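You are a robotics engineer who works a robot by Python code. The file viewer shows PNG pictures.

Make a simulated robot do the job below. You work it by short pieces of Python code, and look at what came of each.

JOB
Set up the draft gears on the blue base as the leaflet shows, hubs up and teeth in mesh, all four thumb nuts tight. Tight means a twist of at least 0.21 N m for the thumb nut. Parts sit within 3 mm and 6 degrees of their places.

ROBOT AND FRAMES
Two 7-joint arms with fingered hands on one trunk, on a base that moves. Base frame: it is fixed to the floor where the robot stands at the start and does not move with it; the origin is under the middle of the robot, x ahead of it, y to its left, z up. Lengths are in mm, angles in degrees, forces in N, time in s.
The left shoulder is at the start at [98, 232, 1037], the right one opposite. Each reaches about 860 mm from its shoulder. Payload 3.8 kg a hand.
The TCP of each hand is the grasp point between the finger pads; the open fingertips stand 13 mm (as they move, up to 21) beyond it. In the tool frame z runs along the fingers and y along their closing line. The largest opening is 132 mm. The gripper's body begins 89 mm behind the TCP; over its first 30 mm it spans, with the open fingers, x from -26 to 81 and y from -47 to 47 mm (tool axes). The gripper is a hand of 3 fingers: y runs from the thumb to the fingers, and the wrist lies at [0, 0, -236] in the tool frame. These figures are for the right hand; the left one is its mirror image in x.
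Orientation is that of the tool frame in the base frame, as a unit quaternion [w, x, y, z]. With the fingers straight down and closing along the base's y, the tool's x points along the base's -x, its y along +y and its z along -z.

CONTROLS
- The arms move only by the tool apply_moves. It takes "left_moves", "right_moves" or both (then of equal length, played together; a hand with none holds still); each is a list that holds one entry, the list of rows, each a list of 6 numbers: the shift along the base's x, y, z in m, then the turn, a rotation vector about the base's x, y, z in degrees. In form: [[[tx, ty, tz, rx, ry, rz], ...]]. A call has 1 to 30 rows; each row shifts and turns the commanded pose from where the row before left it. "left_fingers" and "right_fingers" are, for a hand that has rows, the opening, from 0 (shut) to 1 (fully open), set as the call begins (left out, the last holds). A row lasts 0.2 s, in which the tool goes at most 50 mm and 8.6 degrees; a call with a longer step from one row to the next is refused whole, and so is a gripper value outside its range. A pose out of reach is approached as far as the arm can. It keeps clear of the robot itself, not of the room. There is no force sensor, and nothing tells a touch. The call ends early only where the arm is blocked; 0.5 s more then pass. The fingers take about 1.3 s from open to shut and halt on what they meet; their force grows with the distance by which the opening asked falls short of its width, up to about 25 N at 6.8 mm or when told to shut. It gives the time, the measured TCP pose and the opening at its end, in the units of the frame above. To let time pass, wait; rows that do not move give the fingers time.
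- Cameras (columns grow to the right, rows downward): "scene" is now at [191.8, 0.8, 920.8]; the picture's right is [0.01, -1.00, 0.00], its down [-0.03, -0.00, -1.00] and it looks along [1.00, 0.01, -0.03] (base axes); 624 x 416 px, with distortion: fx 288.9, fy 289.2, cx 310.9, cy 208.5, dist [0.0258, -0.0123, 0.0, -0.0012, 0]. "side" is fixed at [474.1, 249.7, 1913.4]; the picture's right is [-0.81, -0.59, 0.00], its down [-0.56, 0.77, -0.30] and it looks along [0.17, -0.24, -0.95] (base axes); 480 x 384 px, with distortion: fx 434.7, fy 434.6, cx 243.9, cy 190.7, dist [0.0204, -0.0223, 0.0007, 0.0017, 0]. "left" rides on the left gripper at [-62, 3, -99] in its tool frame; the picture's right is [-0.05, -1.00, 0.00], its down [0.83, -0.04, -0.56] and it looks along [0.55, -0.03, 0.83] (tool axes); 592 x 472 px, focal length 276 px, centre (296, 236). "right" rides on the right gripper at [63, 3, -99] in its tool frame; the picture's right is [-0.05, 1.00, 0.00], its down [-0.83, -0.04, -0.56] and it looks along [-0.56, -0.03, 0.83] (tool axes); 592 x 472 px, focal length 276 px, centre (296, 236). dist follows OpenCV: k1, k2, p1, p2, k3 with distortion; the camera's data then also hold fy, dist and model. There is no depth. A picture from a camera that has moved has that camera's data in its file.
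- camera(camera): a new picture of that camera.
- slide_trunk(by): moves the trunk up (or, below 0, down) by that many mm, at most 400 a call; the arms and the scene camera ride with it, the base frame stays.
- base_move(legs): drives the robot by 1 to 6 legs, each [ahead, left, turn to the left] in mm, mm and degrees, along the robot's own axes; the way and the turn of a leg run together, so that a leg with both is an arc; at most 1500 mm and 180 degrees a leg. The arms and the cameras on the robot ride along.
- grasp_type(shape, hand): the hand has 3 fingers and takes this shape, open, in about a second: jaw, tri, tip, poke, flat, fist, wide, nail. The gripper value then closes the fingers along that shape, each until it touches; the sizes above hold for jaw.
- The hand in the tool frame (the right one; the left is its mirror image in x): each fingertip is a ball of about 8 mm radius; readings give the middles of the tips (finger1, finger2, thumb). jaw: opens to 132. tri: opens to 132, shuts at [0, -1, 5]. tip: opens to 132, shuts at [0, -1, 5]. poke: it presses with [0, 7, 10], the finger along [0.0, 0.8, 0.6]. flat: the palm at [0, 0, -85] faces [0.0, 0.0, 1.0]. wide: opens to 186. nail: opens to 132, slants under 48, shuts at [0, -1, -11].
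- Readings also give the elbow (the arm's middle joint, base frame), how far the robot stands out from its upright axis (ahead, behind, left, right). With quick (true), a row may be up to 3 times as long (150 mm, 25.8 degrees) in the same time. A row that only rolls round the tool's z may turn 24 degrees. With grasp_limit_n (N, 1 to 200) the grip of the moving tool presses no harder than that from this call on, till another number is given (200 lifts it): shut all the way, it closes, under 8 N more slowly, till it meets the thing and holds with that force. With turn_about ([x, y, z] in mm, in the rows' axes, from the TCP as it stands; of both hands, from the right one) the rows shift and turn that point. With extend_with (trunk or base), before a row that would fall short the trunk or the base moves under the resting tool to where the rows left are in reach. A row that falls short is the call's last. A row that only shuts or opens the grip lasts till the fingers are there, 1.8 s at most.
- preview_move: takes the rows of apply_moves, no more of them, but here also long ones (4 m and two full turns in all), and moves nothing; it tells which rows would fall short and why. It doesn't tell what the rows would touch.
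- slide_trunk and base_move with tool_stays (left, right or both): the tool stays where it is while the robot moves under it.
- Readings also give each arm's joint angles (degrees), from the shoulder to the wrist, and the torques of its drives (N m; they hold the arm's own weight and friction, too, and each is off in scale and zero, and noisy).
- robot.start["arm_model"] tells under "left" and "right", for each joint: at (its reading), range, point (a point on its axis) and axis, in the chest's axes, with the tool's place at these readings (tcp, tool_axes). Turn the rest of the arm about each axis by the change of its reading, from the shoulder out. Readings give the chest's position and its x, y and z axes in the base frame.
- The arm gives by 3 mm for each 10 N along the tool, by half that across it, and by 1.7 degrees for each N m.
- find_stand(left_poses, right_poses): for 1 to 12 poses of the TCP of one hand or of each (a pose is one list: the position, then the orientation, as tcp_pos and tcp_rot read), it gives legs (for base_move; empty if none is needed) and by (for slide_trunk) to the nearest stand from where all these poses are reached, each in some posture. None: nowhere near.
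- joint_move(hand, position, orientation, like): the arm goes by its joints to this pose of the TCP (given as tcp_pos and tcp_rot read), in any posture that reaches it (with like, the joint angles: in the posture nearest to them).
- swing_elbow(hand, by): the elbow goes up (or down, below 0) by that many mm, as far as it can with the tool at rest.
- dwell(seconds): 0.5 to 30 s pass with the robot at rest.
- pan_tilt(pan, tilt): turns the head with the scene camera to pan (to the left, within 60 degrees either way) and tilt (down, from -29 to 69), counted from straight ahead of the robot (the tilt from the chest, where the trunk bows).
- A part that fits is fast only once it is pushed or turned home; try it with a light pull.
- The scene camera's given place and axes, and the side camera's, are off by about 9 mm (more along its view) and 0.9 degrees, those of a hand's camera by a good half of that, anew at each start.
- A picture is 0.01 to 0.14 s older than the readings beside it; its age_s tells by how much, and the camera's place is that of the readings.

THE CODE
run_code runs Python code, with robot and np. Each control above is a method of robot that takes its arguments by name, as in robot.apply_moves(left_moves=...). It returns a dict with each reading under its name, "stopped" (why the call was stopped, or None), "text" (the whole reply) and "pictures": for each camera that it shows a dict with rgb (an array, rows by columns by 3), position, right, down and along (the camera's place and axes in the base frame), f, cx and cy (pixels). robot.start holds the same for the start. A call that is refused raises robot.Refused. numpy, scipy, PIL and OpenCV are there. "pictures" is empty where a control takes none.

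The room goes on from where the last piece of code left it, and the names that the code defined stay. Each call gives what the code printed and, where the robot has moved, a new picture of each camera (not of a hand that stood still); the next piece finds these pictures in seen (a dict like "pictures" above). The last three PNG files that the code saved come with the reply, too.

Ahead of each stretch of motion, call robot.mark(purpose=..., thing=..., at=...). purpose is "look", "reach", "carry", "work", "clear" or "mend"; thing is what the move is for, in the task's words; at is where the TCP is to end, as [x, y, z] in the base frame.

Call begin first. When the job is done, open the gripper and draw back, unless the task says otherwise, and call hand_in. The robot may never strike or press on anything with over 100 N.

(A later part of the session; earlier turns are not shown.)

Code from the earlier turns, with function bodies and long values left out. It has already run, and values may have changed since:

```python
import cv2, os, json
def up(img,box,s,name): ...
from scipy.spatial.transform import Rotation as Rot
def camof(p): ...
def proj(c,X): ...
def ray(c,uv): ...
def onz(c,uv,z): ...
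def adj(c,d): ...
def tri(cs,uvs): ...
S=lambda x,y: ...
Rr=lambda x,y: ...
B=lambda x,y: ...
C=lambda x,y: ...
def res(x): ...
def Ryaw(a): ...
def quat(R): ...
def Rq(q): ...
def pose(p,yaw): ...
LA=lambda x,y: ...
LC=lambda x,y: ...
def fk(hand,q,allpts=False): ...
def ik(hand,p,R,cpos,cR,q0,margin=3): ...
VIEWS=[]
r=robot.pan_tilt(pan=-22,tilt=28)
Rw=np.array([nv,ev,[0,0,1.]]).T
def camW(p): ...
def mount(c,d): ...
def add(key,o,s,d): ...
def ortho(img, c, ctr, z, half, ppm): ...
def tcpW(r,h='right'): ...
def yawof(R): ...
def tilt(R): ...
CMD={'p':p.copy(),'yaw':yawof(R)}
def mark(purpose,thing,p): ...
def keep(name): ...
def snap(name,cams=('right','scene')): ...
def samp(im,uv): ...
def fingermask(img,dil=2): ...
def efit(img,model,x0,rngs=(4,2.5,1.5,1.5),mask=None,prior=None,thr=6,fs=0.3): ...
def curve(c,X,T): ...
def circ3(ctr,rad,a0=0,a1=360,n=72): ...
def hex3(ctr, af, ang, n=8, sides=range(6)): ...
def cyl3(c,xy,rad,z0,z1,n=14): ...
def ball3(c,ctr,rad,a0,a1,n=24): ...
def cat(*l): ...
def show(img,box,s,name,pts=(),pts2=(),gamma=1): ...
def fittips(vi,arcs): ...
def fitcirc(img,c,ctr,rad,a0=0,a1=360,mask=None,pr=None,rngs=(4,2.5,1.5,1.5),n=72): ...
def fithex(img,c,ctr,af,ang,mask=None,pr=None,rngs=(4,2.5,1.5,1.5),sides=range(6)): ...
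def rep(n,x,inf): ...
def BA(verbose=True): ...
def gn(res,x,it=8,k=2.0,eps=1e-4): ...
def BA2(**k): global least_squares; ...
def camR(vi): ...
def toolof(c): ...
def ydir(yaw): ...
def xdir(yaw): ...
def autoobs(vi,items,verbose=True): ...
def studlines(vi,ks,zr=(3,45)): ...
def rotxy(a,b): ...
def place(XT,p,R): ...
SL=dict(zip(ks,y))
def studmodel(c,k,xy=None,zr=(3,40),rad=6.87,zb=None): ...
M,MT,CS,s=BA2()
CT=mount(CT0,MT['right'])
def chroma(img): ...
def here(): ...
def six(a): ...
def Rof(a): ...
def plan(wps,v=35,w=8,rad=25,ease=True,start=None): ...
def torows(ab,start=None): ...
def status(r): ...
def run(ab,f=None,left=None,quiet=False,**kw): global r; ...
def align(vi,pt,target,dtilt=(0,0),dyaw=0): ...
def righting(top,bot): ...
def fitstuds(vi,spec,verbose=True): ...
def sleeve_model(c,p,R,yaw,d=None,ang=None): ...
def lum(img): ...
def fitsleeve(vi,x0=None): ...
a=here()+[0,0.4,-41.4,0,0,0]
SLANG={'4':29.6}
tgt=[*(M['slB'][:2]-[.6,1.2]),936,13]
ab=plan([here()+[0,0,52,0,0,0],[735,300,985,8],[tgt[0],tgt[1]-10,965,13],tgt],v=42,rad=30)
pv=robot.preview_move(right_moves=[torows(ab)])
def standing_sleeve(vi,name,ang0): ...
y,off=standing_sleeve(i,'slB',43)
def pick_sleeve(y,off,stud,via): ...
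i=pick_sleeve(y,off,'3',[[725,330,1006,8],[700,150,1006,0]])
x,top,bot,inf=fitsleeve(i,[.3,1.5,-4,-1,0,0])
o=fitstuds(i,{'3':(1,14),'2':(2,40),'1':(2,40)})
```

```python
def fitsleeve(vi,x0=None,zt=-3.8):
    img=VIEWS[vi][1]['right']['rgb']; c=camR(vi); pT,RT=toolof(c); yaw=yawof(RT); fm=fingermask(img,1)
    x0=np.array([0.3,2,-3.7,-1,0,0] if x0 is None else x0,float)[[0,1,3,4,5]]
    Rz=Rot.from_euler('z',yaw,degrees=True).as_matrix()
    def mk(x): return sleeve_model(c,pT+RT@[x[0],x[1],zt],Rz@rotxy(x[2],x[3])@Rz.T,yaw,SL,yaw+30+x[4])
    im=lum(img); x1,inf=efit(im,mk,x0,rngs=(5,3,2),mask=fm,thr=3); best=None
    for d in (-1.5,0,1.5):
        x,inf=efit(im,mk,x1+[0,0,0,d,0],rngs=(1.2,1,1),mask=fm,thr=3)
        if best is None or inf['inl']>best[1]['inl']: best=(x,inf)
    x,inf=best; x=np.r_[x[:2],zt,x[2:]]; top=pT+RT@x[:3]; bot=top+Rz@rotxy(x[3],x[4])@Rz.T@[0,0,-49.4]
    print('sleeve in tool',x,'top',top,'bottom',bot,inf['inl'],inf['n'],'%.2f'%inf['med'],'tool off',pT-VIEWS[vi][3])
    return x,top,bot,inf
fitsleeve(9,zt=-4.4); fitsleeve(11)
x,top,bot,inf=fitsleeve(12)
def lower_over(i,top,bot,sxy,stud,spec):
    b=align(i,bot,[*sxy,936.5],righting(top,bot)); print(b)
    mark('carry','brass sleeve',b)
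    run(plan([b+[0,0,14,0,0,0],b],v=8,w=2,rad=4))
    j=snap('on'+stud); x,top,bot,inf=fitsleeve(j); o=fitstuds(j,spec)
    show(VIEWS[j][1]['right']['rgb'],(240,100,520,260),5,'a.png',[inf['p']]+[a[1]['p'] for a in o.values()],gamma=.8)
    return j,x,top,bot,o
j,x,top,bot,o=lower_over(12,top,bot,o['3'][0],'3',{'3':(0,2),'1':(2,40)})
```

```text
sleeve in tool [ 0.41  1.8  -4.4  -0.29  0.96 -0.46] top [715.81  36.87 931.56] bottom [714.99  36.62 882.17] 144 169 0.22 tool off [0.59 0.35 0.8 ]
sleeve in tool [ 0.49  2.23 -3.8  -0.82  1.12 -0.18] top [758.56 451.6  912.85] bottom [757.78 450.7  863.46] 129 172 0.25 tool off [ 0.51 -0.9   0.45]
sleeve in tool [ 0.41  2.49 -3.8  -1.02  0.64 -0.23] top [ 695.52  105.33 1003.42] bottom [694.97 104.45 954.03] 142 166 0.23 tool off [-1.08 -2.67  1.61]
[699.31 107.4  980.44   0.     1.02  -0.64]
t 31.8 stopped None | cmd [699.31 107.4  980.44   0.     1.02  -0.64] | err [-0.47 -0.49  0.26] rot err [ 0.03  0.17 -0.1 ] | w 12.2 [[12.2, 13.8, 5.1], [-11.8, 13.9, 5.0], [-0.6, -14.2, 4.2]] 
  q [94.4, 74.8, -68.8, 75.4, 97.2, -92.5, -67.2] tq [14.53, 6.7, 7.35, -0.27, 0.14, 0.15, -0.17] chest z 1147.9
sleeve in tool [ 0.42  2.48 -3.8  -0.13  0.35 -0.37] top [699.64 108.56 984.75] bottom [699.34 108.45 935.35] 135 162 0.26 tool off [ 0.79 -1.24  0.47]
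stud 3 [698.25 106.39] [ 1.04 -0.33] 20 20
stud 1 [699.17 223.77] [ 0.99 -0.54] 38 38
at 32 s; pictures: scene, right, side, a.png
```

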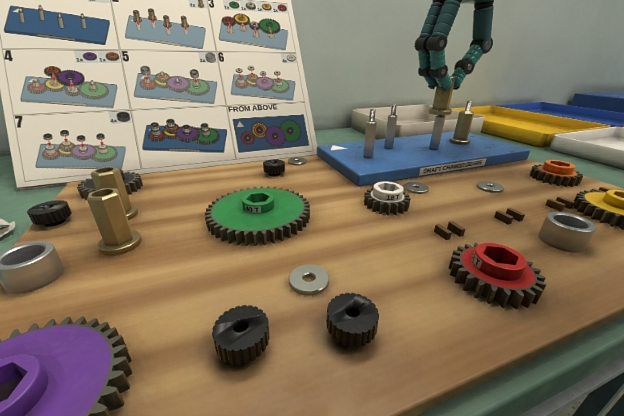

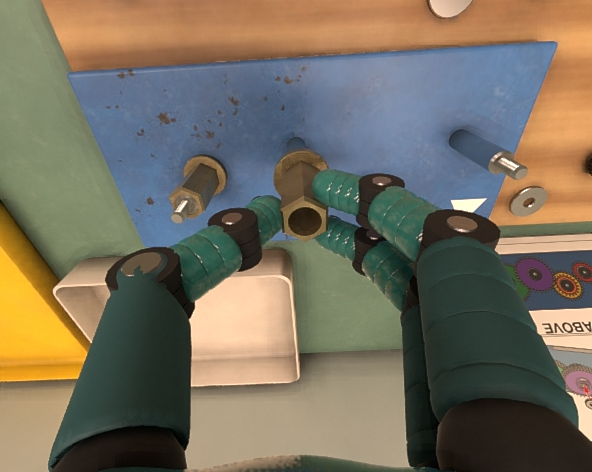

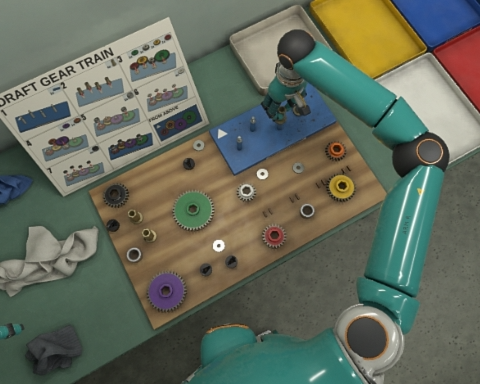

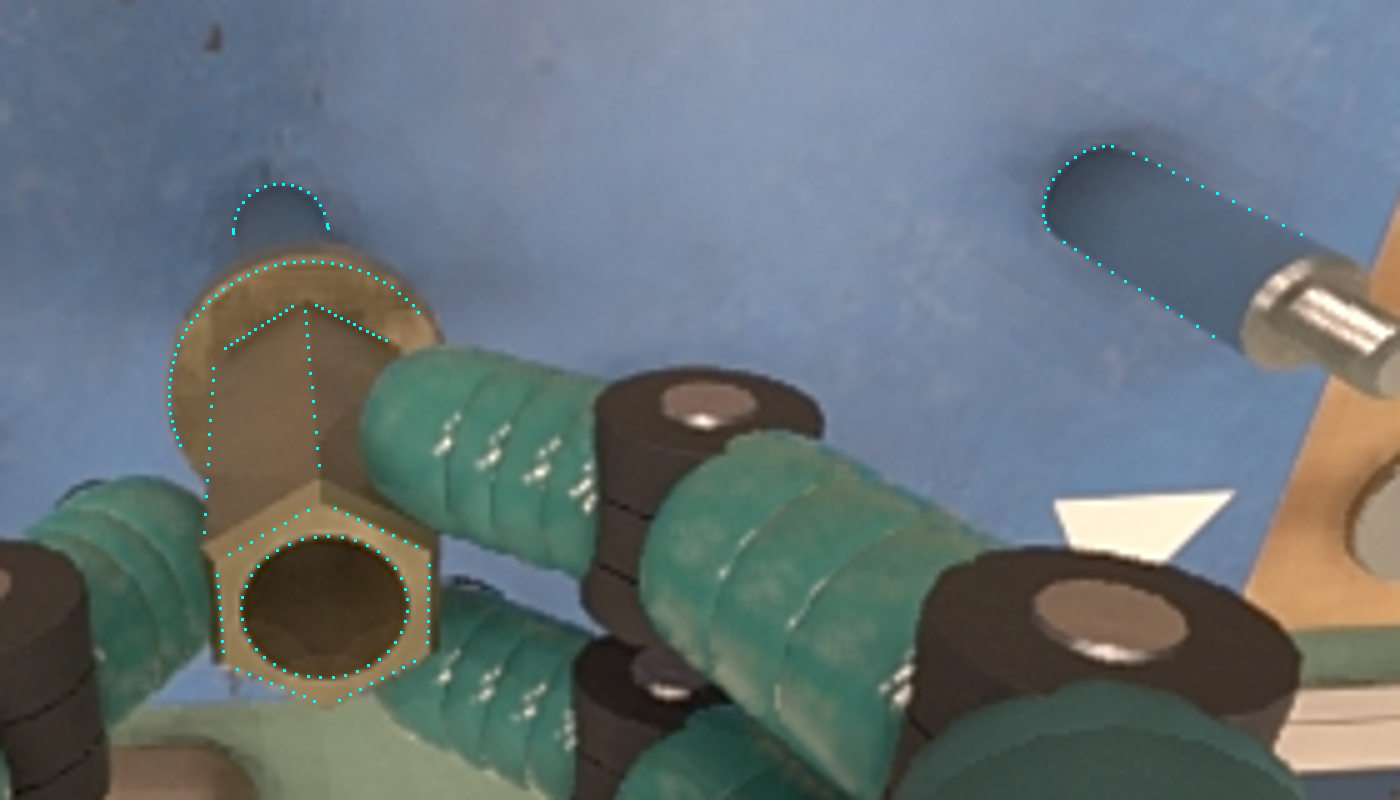

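```python
def insert_sleeve(stud,spec):
    j=snap('rest'); x,top,bot,inf=fitsleeve(j); o=fitstuds(j,spec)
    d=o[stud][0]-bot[:2]; print('d',d); assert np.abs(d).max()<2.6
    a=here()+np.r_[d,-1,0,0,0]
    mark('carry','brass sleeve',a-[0,0,52,0,0,0])
    run(np.vstack([a,plan([a-[0,0,11,0,0,0]],v=3,ease=False,start=a)]))
    i=snap('in'); x2,top,bot,inf=fitsleeve(i,x)
    if np.abs(x2[:2]-x[:2]).max()>0.9 or abs(toolof(camR(i))[0][2]-CMD['p'][2])>1.8:
        show(VIEWS[i][1]['right']['rgb'],(220,120,400,270),7,'a.png',[inf['p']],gamma=.8); print('CHECK'); return i
    a=here()+[0,0,882.3-bot[2],0,0,0]
    run(plan([a],v=10))
    i=snap('down'); x2,top,bot,inf=fitsleeve(i,x2); SLANG[stud]=CMD['yaw']+30+x2[5]
    show(VIEWS[i][1]['right']['rgb'],(220,120,400,270),7,'a.png',[inf['p']],gamma=.8); return i
insert_sleeve('3',{'3':(0,2),'1':(2,40)})
```

```text
sleeve in tool [ 0.44  2.47 -3.8  -0.34  0.81 -0.78] top [699.62 108.56 984.75] bottom [698.92 108.26 935.36] 136 168 0.28 tool off [ 0.79 -1.24  0.47]
stud 3 [698.26 106.4 ] [ 1.05 -0.32] 20 20
stud 1 [699.17 223.75] [ 0.99 -0.55] 38 38
d [-0.66 -1.87]
t 33.1 stopped None | cmd [698.65 105.54 968.44   0.     1.02  -0.64] | err [ 1.12  0.82 -0.64] rot err [ 0.03  0.17 -0.1 ] | w 12.2 [[12.2, 13.8, 5.1], [-11.8, 13.9, 5.0], [-0.6, -14.2, 4.2]] 
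  q [93.0, 74.7, -68.9, 75.7, 96.8, -91.1, -67.3] tq [14.82, 7.17, 7.47, 0.27, 0.21, 0.21, -0.16] chest z 1147.9
sleeve in tool [ 0.36  2.58 -3.8  -0.94  1.1  -0.08] top [697.88 108.18 970.68] bottom [696.93 107.36 921.29] 148 165 0.20 tool off [-0.38  0.13 -1.61]
t 34.7 stopped None | cmd [698.65 105.54 929.45   0.     1.02  -0.64] | err [-0.28 -1.84  0.05] rot err [ 0.03  0.17 -0.1 ] | w 12.2 [[12.2, 13.8, 5.1], [-11.8, 13.9, 5.0], [-0.6, -14.2, 4.2]] 
  q [89.0, 73.8, -69.1, 76.3, 95.4, -86.9, -67.0] tq [14.71, 6.14, 7.78, 0.62, 0.3, 0.64, -0.14] chest z 1147.9
sleeve in tool [ 0.66  2.46 -3.8  -0.49  1.08 -0.96] top [696.96 108.64 932.64] bottom [696.03 108.22 883.25] 136 167 0.32 tool off [-1.    0.72 -0.65]
at 35 s; pictures: scene, right, side, a.png
```

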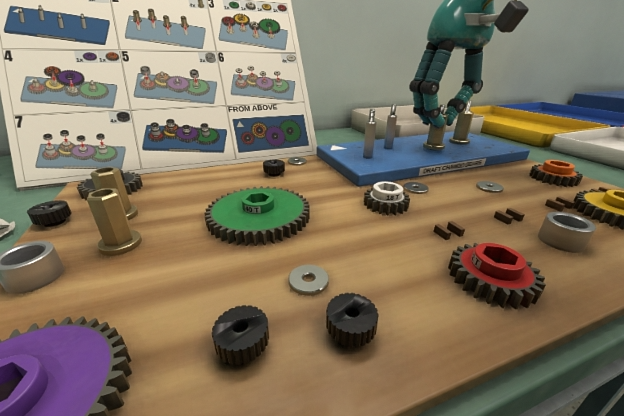

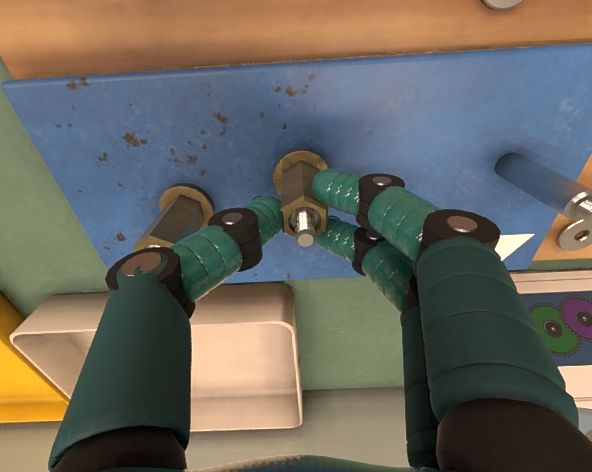

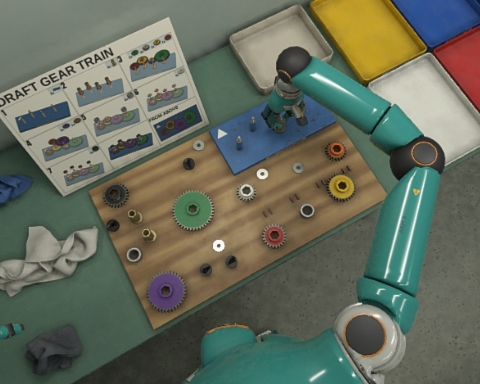

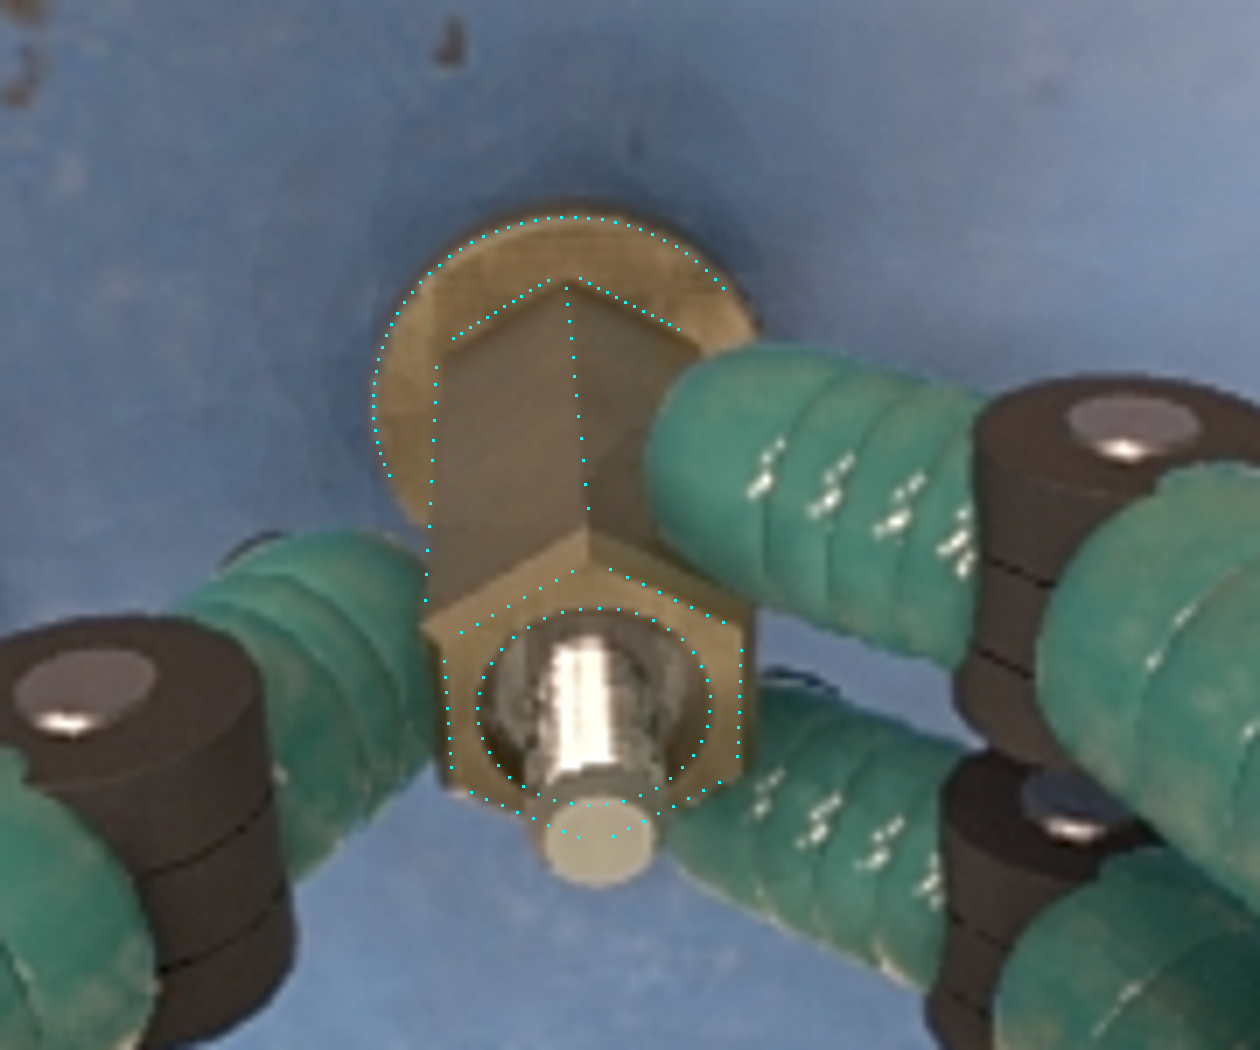

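```python
mark('carry','brass sleeve',here()-[0,0,2.2,0,0,0])
run([here()-[0,0,2.2,0,0,0]],quiet=True)
i=snap('seat3'); 
def leave_to(thing,wps,thing2,f=0.25,v=42,lift=52):
    mark('clear',thing,here()+[0,0,45,0,0,0])
    run([here()],f=f,quiet=True)
    mark('reach',thing2,wps[-1])
    ab=plan([here()+[0,0,lift,0,0,0]]+wps,v=v,rad=30)
    pv=robot.preview_move(right_moves=[torows(ab)])
    assert 'every row is in reach' in pv['text'],pv['text']
    run(ab)
tgt=[*(M['slC'][:2]-[.3,1.2]),936,-20]
leave_to('brass sleeve',[[690,300,985,-8],[tgt[0],tgt[1]-10,965,-20],tgt],'brass sleeve')
j=snap('hoverC'); y,off=standing_sleeve(j,'slC',10)
show(VIEWS[i][1]['right']['rgb'],(220,120,400,270),5,'b.png',gamma=.8)
```

```text
t 39.4 stopped None | cmd [663.42 534.64 936.   -20.     0.     0.  ] | err [-0.17  0.21 -1.5 ] rot err [ 0.12 -0.11  0.12] | w 32.8 [[11.5, 24.0, 5.2], [-12.3, 24.1, 4.4], [0.7, -26.2, 4.2]] 
  q [107.0, 24.4, -74.2, 68.3, 91.8, -90.0, -3.6] tq [17.34, 5.95, 6.78, 0.5, 0.05, 0.18, -0.1] chest z 1147.8
slC [661.96 536.67  15.26] moved [-1.76  0.84] 139 168 tool off [ 0.57 -0.19 -0.49]
at 39 s; pictures: scene, right, side, a.png, b.png
```

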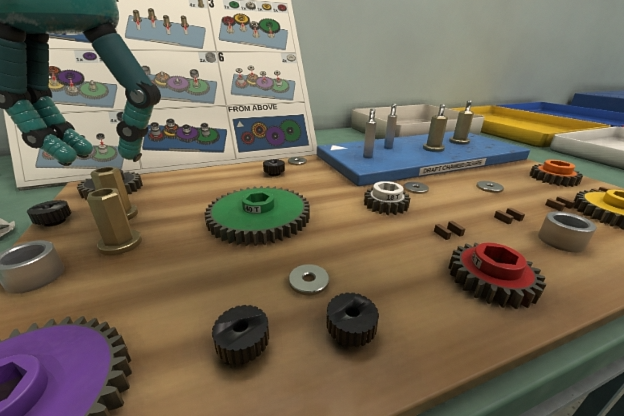

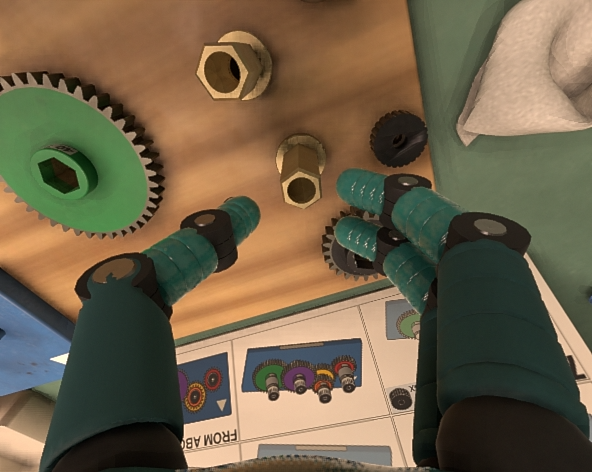

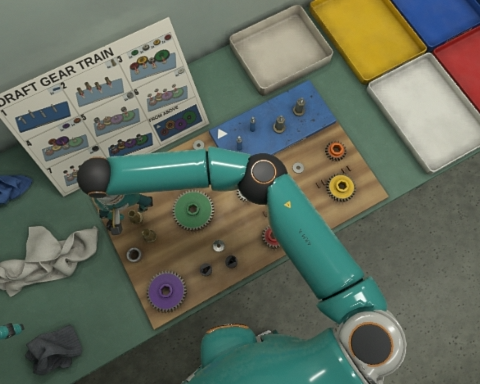

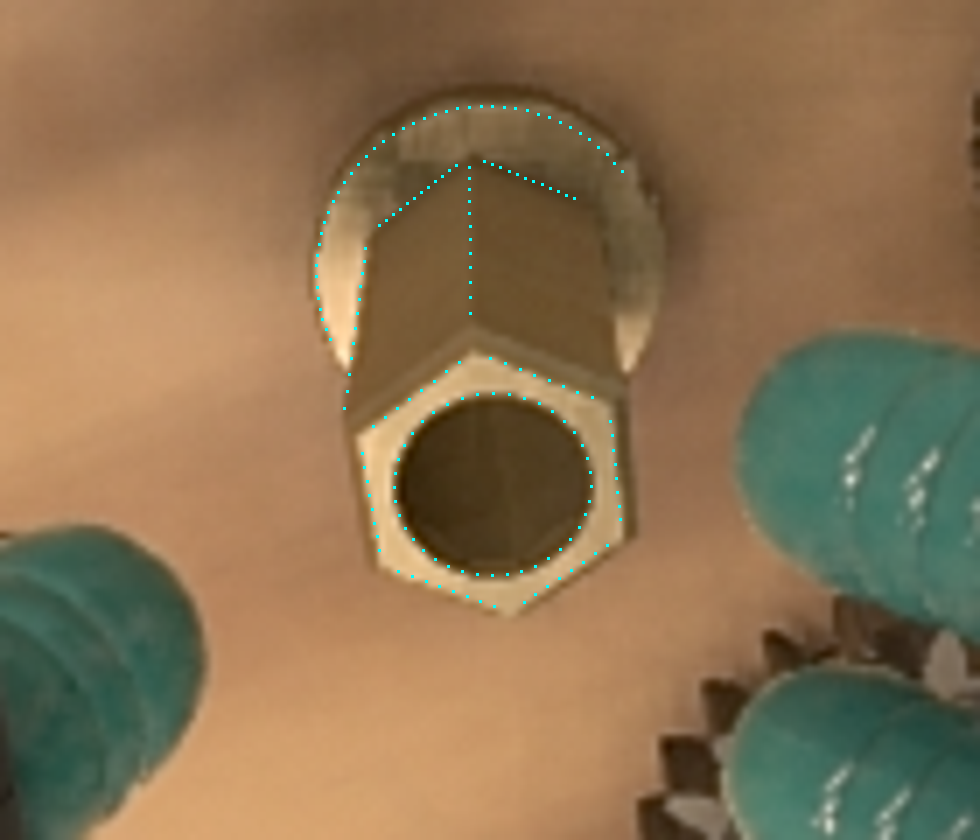

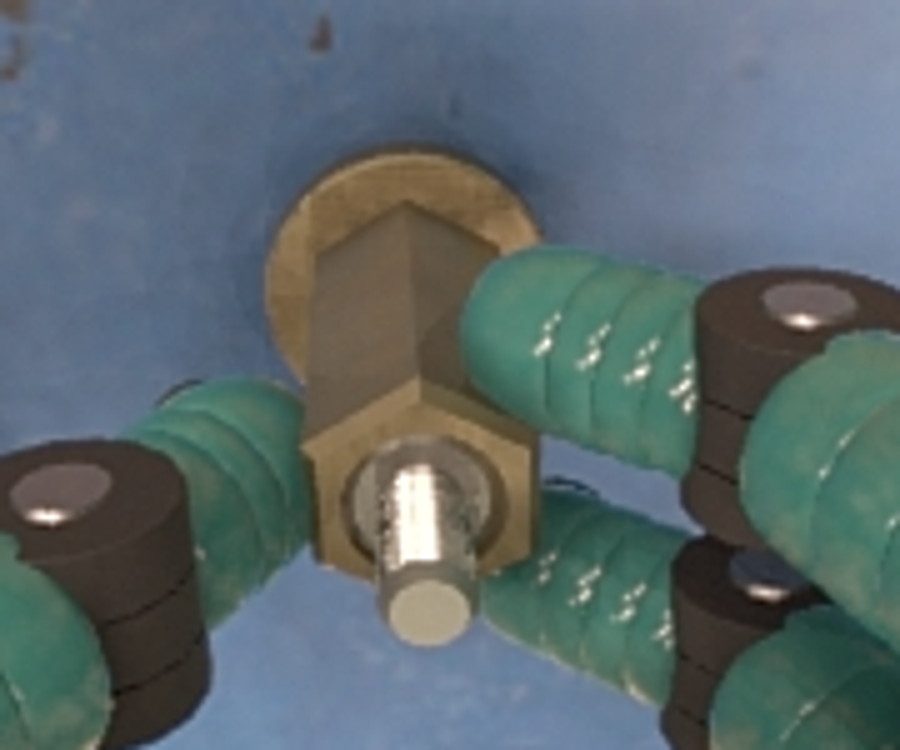

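```python
def camRaw(vi): return mount(camW(VIEWS[vi][1]['right']),MT['right'])
FIX={}
def camR(vi):
    if vi in FIX: return FIX[vi]
    c=camRaw(vi)
    if len(VIEWS[vi])>3:
        dz=toolof(c)[0][2]-(VIEWS[vi][3][2]+0.4); c['t']=c['t']-[0,0,0.7*dz]
    return c
y,off=standing_sleeve(j,'slC',15)
c=camR(j); xD,inf=fithex(lum(VIEWS[j][1]['right']['rgb']),c,M['slD'],17.6,35,rngs=(6,3,2,1.5)); print('slD',xD,inf['inl']); M['slD'][:2]=xD[:2]
def pick_sleeve(y,off,stud,via):
    yaw=y[2]-30; yaw=(yaw-CMD['yaw']+30)%60-30+CMD['yaw']
    g=np.r_[y[:2],908.4]-1.5*ydir(yaw)-0.3*xdir(yaw)-off*[1,1,0]
    mark('reach','brass sleeve',g)
    run(plan([[*g,yaw]],v=14),quiet=True)
    run([here()],f=0,grasp_limit_n=10)
    assert 9<r['right_width']<22
    i=snap('grip'); fitsleeve(i,[.3,1.2,-3.9,0,0,0])
    tgt=np.r_[M['s'+stud+'b'][:2]-[-0.5,1.4],998,0]
    mark('carry','brass sleeve',tgt)
    run(np.vstack([plan([here()+[0,0,62,0,0,0]]+via+[tgt],v=36,rad=30),six(tgt)]))
    return snap('over'+stud)
i=pick_sleeve(y,off,'2',[[700,380,1006,-8],[724,215,1006,0]])
x,top,bot,inf=fitsleeve(i); o=fitstuds(i,{'2':(1,14),'1':(2,40)})
show(VIEWS[i][1]['right']['rgb'],(240,60,520,260),5,'a.png',[inf['p']]+[a[1]['p'] for a in o.values()],gamma=.8)
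```

```text
slC [662.18 536.54  15.06] moved [-1.54  0.7 ] 131 170 tool off [ 0.57 -0.19  0.13]
slD [604.01 526.78  15.99  38.01] 25
t 41.8 stopped None | cmd [661.52 535.2  908.4  -14.94   0.     0.  ] | err [-0.32  0.   -0.4 ] rot err [0.1  0.12 0.25] | w 12.2 [[12.2, 13.3, 4.8], [-11.5, 14.9, 5.0], [-0.2, -15.2, 3.5]] 
  q [104.6, 23.7, -75.0, 68.9, 89.9, -88.0, -8.1] tq [17.57, 5.3, 6.87, 0.8, 0.09, 0.13, -0.12] chest z 1147.8
sleeve in tool [-0.58  1.34 -3.8  -0.12  0.76 -0.4 ] top [662.57 536.96 912.3 ] bottom [661.91 537.03 862.9 ] 140 170 0.25 tool off [0.15 0.61 0.1 ]
t 45.3 stopped None | cmd [727.93 168.07 998.     0.     0.     0.  ] | err [ 2.21 -1.01  0.2 ] rot err [-0.06 -0.25  0.34] | w 12.1 [[12.2, 13.3, 4.8], [-11.5, 14.9, 5.0], [-0.4, -13.6, 4.2]] 
  q [99.7, 64.8, -69.6, 69.0, 95.1, -95.7, -63.1] tq [16.94, 5.5, 7.3, -0.17, 0.16, 0.0, -0.16] chest z 1148.3
sleeve in tool [ 1.12  2.13 -3.8  -1.73 -0.57 -0.12] top [ 727.92  170.18 1001.85] bottom [728.42 168.69 952.48] 117 151 0.30 tool off [ 1.13 -0.01  0.06]
stud 2 [727.31 170.61] [-0.12  1.15] 21 21
stud 1 [697.71 225.41] [-0.47  1.11] 38 38
at 45 s; pictures: scene, right, side, a.png
```

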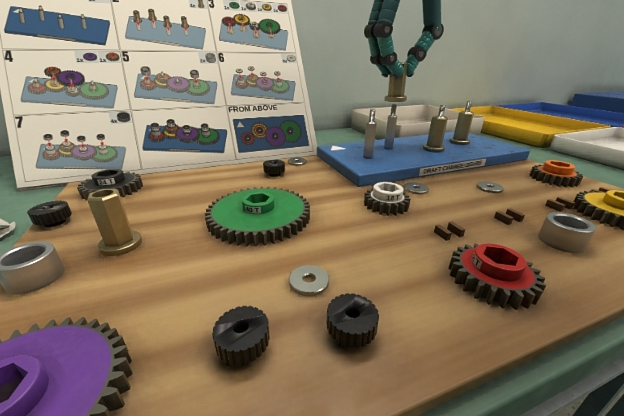

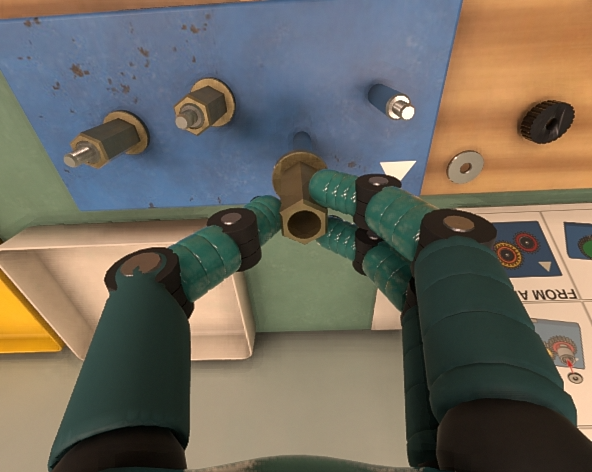

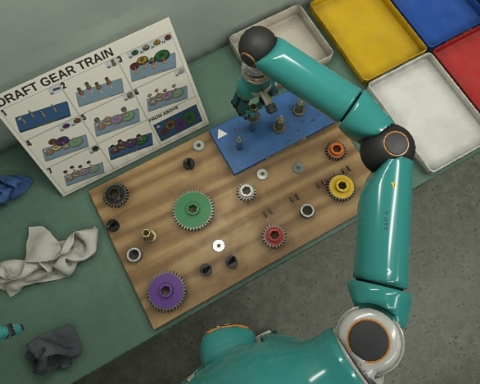

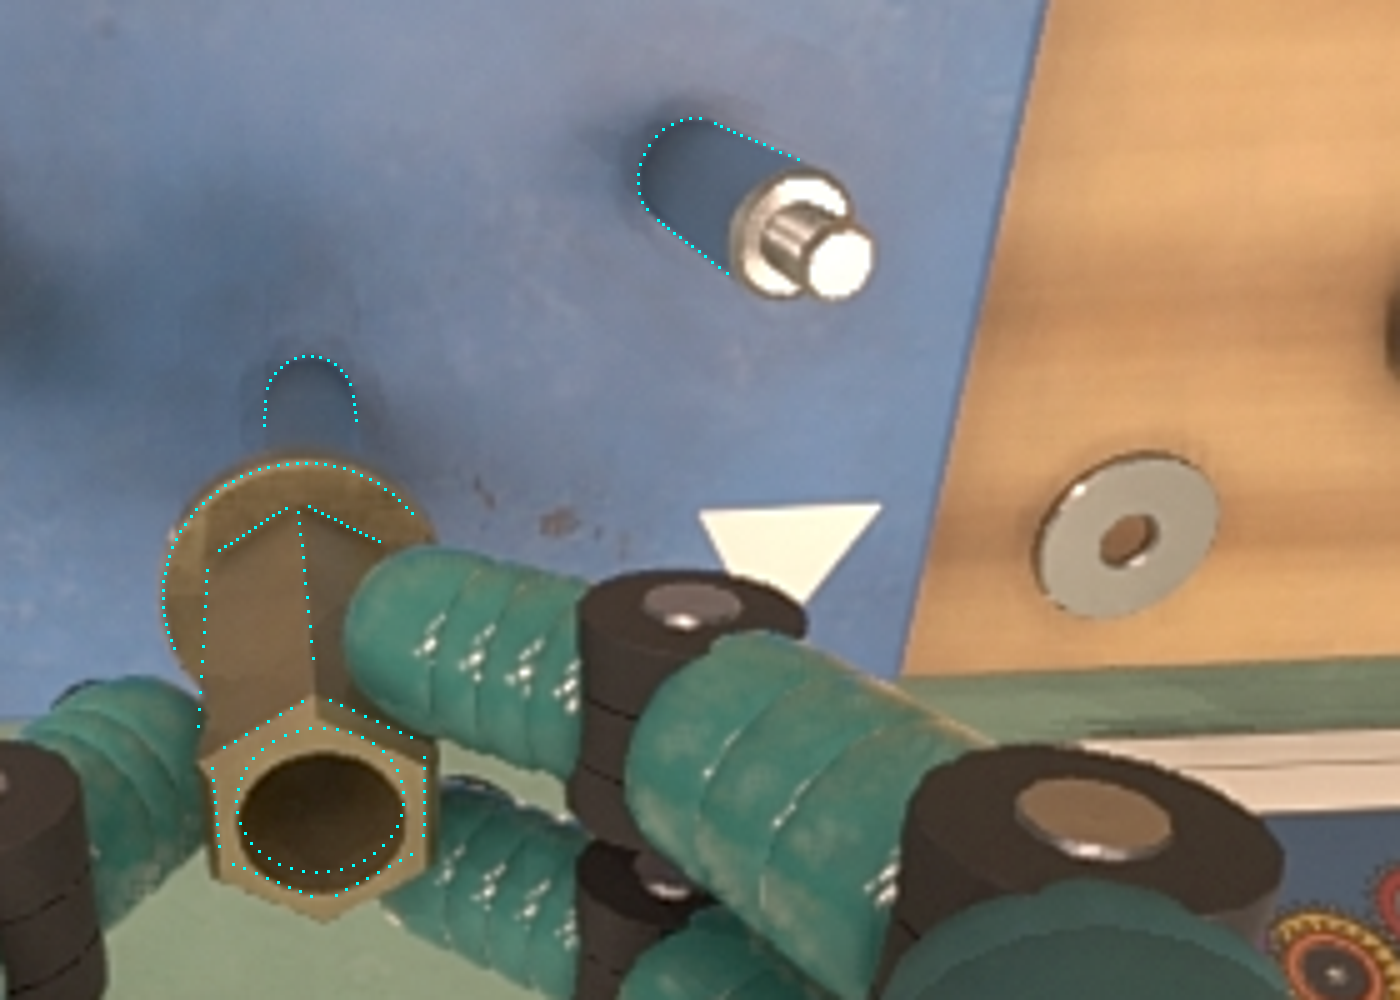

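```python
def fitsleeve(vi,x0=None,zt=-3.8):
    img=VIEWS[vi][1]['right']['rgb']; c=camR(vi); pT,RT=toolof(c); yaw=yawof(RT); fm=fingermask(img,1)
    x0=np.array([0.3,2,-3.7,-1,0.5,0] if x0 is None else x0,float)[[0,1,3,4,5]]
    Rz=Rot.from_euler('z',yaw,degrees=True).as_matrix()
    def mk(x): return sleeve_model(c,pT+RT@[x[0],x[1],zt],Rz@rotxy(x[2],x[3])@Rz.T,yaw,SL,yaw+30+x[4])
    im=lum(img); best=None
    for dx in (-1.2,0,1.2):
        x,inf=efit(im,mk,x0+[dx,0,0,-dx*1.1,0],rngs=(3,2,1.2),mask=fm,thr=3)
        if best is None or inf['inl']>best[1]['inl']: best=(x,inf)
    x1=best[0]
    for d in (-1.5,0,1.5):
        x,inf=efit(im,mk,x1+[0,0,0,d,0],rngs=(1.2,1,1),mask=fm,thr=3)
        if inf['inl']>best[1]['inl']: best=(x,inf)
    x,inf=best; x=np.r_[x[:2],zt,x[2:]]; top=pT+RT@x[:3]; bot=top+Rz@rotxy(x[3],x[4])@Rz.T@[0,0,-49.4]
    print('sleeve in tool',x,'top',top,'bottom',bot,inf['inl'],inf['n'],'%.2f'%inf['med'],'tool off',pT-VIEWS[vi][3])
    return x,top,bot,inf
x,top,bot,inf=fitsleeve(i); assert inf['inl']>130
top=top-[0.5,0,0]  # the fit's known lean bias on seated sleeves
j,x,top,bot,o=lower_over(i,top,bot,o['2'][0],'2',{'2':(0,2),'1':(2,40)})
```

```text
sleeve in tool [ 1.12  2.12 -3.8  -1.78 -0.5  -0.22] top [ 727.91  170.17 1001.85] bottom [728.35 168.64 952.48] 119 151 0.31 tool off [ 1.13 -0.01  0.06]
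Traceback (most recent call last):
  File "code36", line 18, in <module>
    x,top,bot,inf=fitsleeve(i); assert inf['inl']>130
                                       ^^^^^^^^^^^^^^
AssertionError
at 45 s; pictures: none, as the robot has not moved
```

```python
def bore0(vi,zt=-3.8):
    g=cv2.GaussianBlur(lum(VIEWS[vi][1]['right']['rgb'])[...,0],(0,0),1); k=np.zeros((41,45),'f4'); cv2.ellipse(k,(22,20),(16,14),0,0,360,1,-1); k2=np.zeros_like(k); cv2.ellipse(k2,(22,20),(19,17),0,0,360,1,-1); k2-=k
    s_=cv2.filter2D(g,-1,k2/k2.sum()-k/k.sum())[205:240,290:320]; v,u=np.unravel_index(s_.argmax(),s_.shape)
    d=ray(CT,[u+290.5,v+205.5])[0]; return CT['t']+d*(zt-CT['t'][2])/d[2]
b0=bore0(i); print(b0)
x,top,bot,inf=fitsleeve(i,[b0[0],b0[1],0,-1.5,1.5,0])
show(VIEWS[i][1]['right']['rgb'],(250,125,360,255),7,'a.png',[inf['p']],gamma=.8)
```

```text
[-0.85  2.26 -3.8 ]
sleeve in tool [-1.02  2.17 -3.8  -1.76  1.74 -0.19] top [ 730.05  170.23 1001.86] bottom [728.56 168.71 952.51] 126 171 0.31 tool off [ 1.13 -0.01  0.06]
at 45 s; pictures: a.png
```

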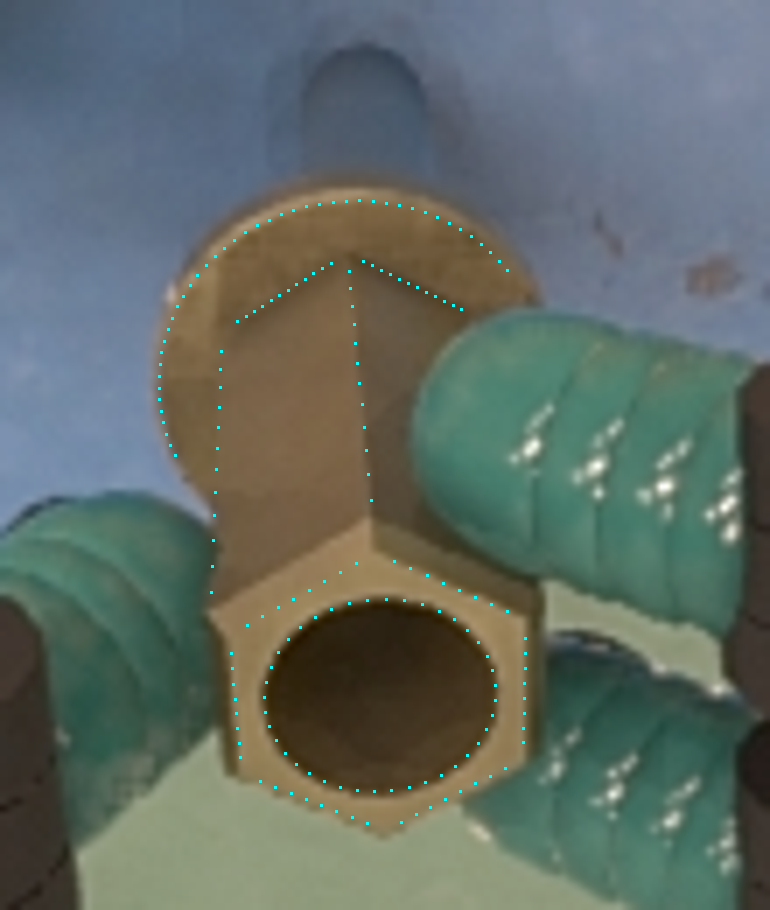

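```python
_fs=fitsleeve
def fitsleeve(vi,x0=None,zt=-4.2):
    if x0 is None:
        b0=bore0(vi,zt); x0=[b0[0],b0[1],0,-0.7,0.7-b0[0]*0.5,0]
    return _fs(vi,x0,zt)
x,top,bot,inf=fitsleeve(i,x)
top=top-[0.5,0,0]
j,x,top,bot,o=lower_over(i,top,bot,o['2'][0],'2',{'2':(0,2),'1':(2,40)})
```

```text
sleeve in tool [-0.82  2.16 -4.2  -1.7   1.66 -0.13] top [ 729.86  170.22 1002.26] bottom [728.44 168.75 952.91] 137 169 0.29 tool off [ 1.13 -0.01  0.06]
[725.96 168.58 981.56   0.     1.71  -1.07]
t 46.3 stopped None | cmd [725.96 168.58 981.56   0.     1.71  -1.07] | err [ 1.64 -1.07  0.04] rot err [-0.07  0.02  0.23] | w 12.1 [[12.2, 13.3, 4.8], [-11.5, 14.9, 5.0], [-0.4, -13.6, 4.2]] 
  q [97.1, 66.1, -68.8, 71.3, 95.6, -92.9, -62.7] tq [15.93, 6.87, 7.43, 0.37, 0.14, 0.16, -0.14] chest z 1148.3
sleeve in tool [-0.77  2.17 -4.2   0.06  0.91 -0.07] top [726.98 170.22 985.84] bottom [726.2  170.26 936.45] 136 172 0.27 tool off [ 0.34 -0.41  0.01]
stud 2 [726.3  169.69] [-1.13  0.23] 20 20
stud 1 [697.14 224.4 ] [-1.04  0.09] 38 38
at 46 s; pictures: scene, right, side, a.png
```

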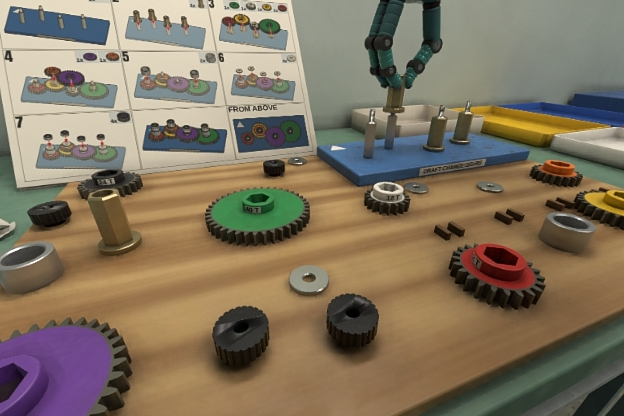

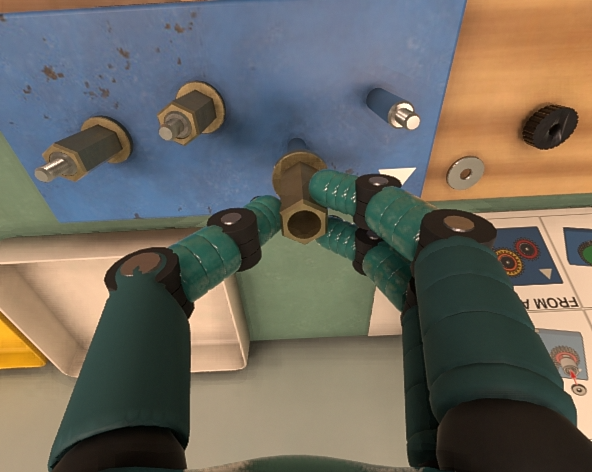

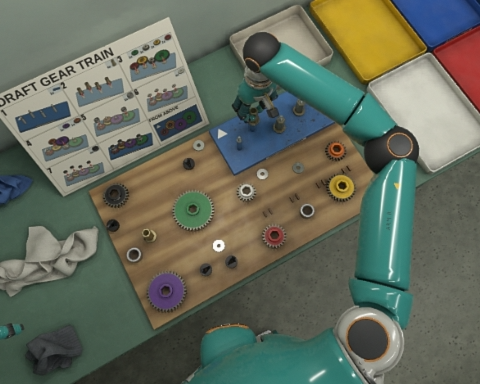

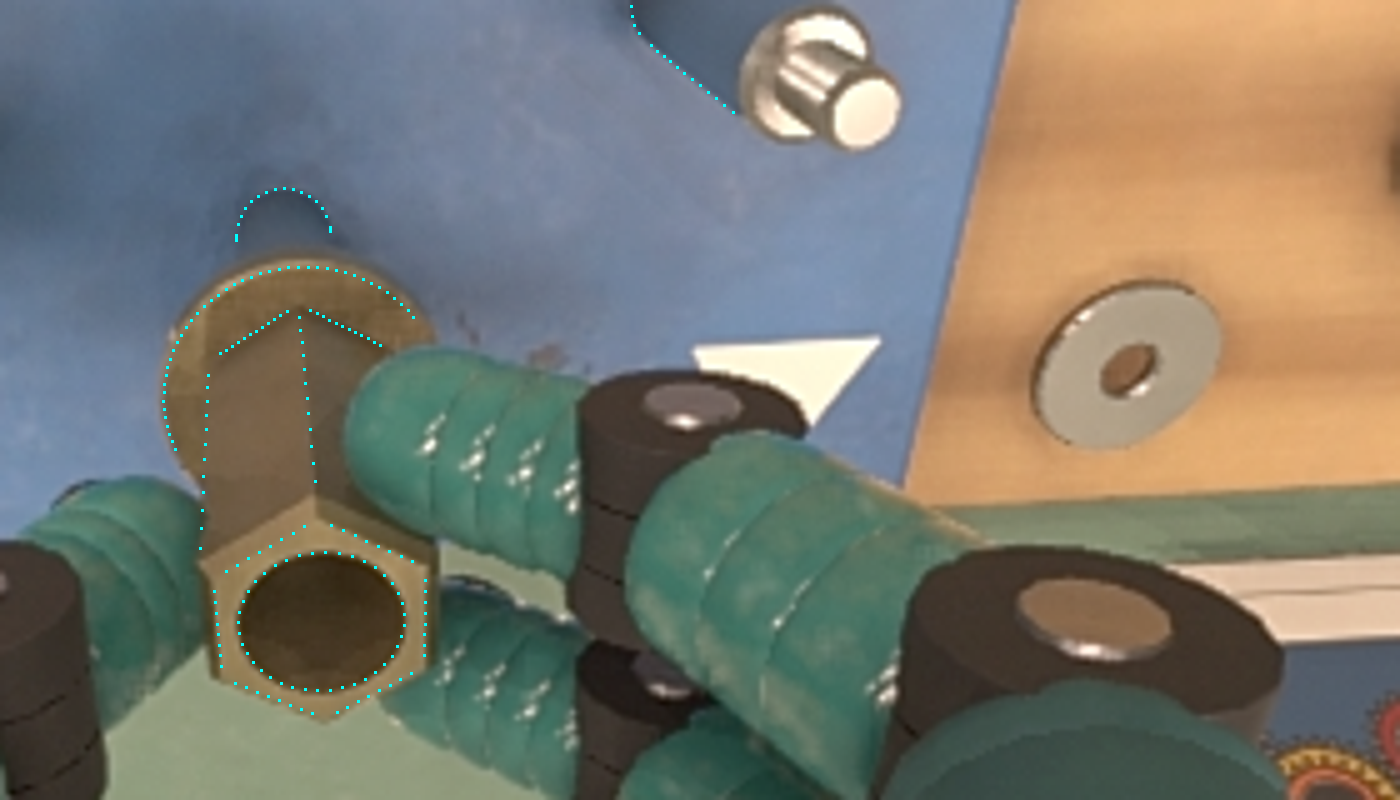

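```python
def insert_sleeve(stud,x,bot,o):
    d=o[stud][0]-bot[:2]; print('d',d); assert np.abs(d).max()<2.6
    a=here()+np.r_[d,-1,0,0,0]
    mark('carry','brass sleeve',[a[0],a[1],927.2])
    run(np.vstack([a,plan([a-[0,0,11,0,0,0]],v=3,ease=False,start=a)]))
    i=snap('in'); x2,top,bot,inf=fitsleeve(i,x)
    if np.abs(x2[:2]-x[:2]).max()>0.9 or tcpW(r)[0][2]-CMD['p'][2]>2.4:
        show(VIEWS[i][1]['right']['rgb'],(220,120,400,270),7,'a.png',[inf['p']],gamma=.8); print('CHECK'); return i
    a=here(); a[2]=927.2
    run(plan([a],v=10))
    i=snap('down'); x2,top,bot,inf=fitsleeve(i,x2); SLANG[stud]=CMD['yaw']+30+x2[5]
    show(VIEWS[i][1]['right']['rgb'],(220,120,400,270),6,'a.png',[inf['p']],gamma=.8); return i
insert_sleeve('2',x,bot,o)
```

```text
d [ 0.1  -0.57]
t 47.7 stopped None | cmd [726.06 168.02 969.56   0.     1.71  -1.07] | err [ 0.87 -0.71 -1.66] rot err [-0.07  0.02  0.34] | w 12.1 [[12.2, 13.3, 4.8], [-11.5, 14.9, 5.0], [-0.4, -13.6, 4.2]] 
  q [95.8, 65.8, -68.8, 71.6, 95.1, -91.6, -62.6] tq [15.81, 6.21, 7.08, -0.07, 0.12, 0.04, -0.11] chest z 1148.3
sleeve in tool [-0.64  2.22 -4.2  -0.03  0.13  0.18] top [728.27 169.06 973.91] bottom [728.16 169.03 924.51] 120 159 0.27 tool off [ 1.66 -1.05  0.08]
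t 49.4 stopped None | cmd [726.06 168.02 927.2    0.     1.71  -1.07] | err [1.6  0.08 0.1 ] rot err [-0.18 -0.    0.23] | w 12.1 [[12.2, 13.3, 4.8], [-11.5, 14.9, 5.0], [-0.4, -13.6, 4.2]] 
  q [91.6, 64.8, -69.0, 72.1, 93.3, -87.5, -62.4] tq [16.62, 6.8, 7.29, 0.03, 0.14, -0.04, -0.19] chest z 1148.3
sleeve in tool [-0.59  2.28 -4.2  -0.68  1.1  -0.95] top [728.97 169.43 931.49] bottom [728.02 168.84 882.11] 112 165 0.33 tool off [ 2.41 -0.75  0.02]
at 50 s; pictures: scene, right, side, a.png
```

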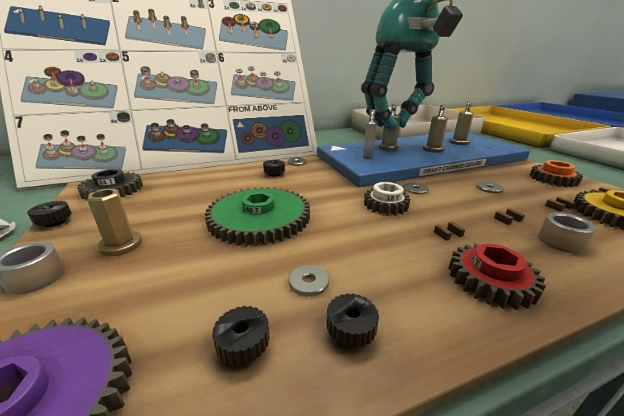

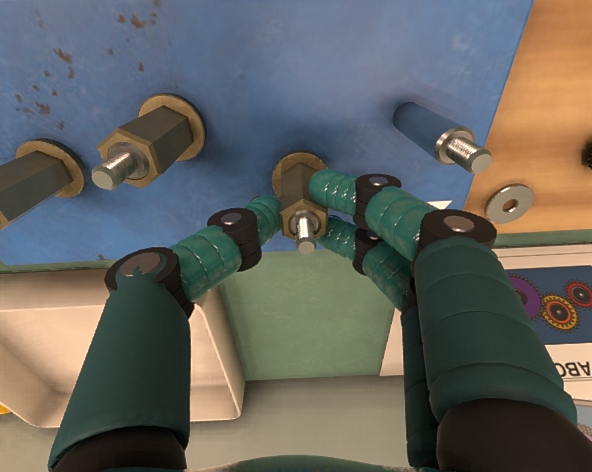

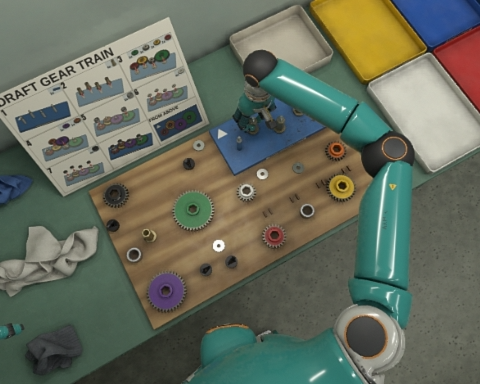

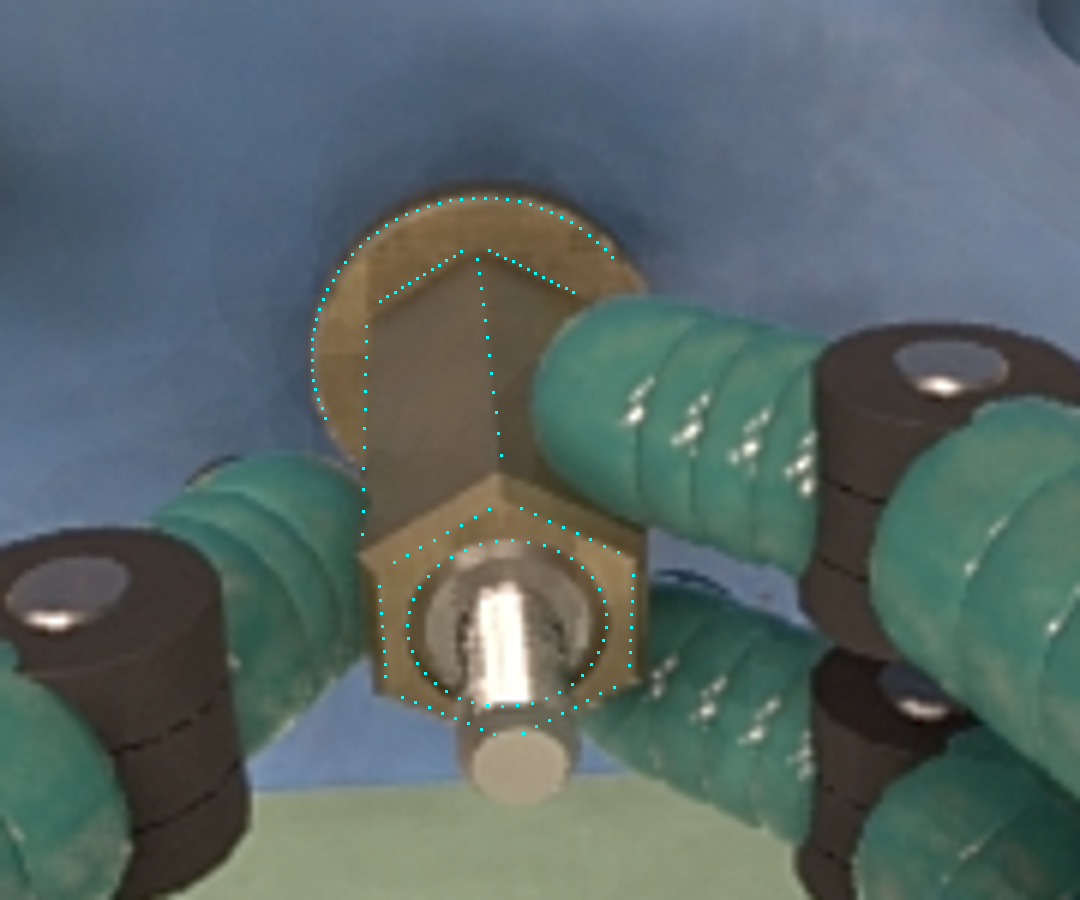

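```python
tgt=[*(M['slD'][:2]-[0,1.5]),936,7]
leave_to('brass sleeve',[[690,300,982,3],[tgt[0]+3,tgt[1]-10,962,7],tgt],'brass sleeve',f=0.235)
j=snap('hoverD'); y,off=standing_sleeve(j,'slD',37)
```

```text
t 53.7 stopped None | cmd [604.01 525.28 936.     7.     0.     0.  ] | err [-0.02  0.36 -1.8 ] rot err [ 0.1  -0.33 -0.  ] | w 29.3 [[12.2, 24.3, 6.4], [-11.9, 24.4, 6.0], [0.1, -24.3, 3.9]] 
  q [105.2, 30.0, -73.8, 86.7, 91.5, -89.8, -17.9] tq [16.07, 4.78, 7.1, 0.6, 0.0, 0.16, -0.19] chest z 1148.9
slD [602.74 527.86  38.45] moved [-1.27  1.08] 129 157 tool off [-0.64  1.3  -0.28]
at 54 s; pictures: scene, right, side, a.png
```

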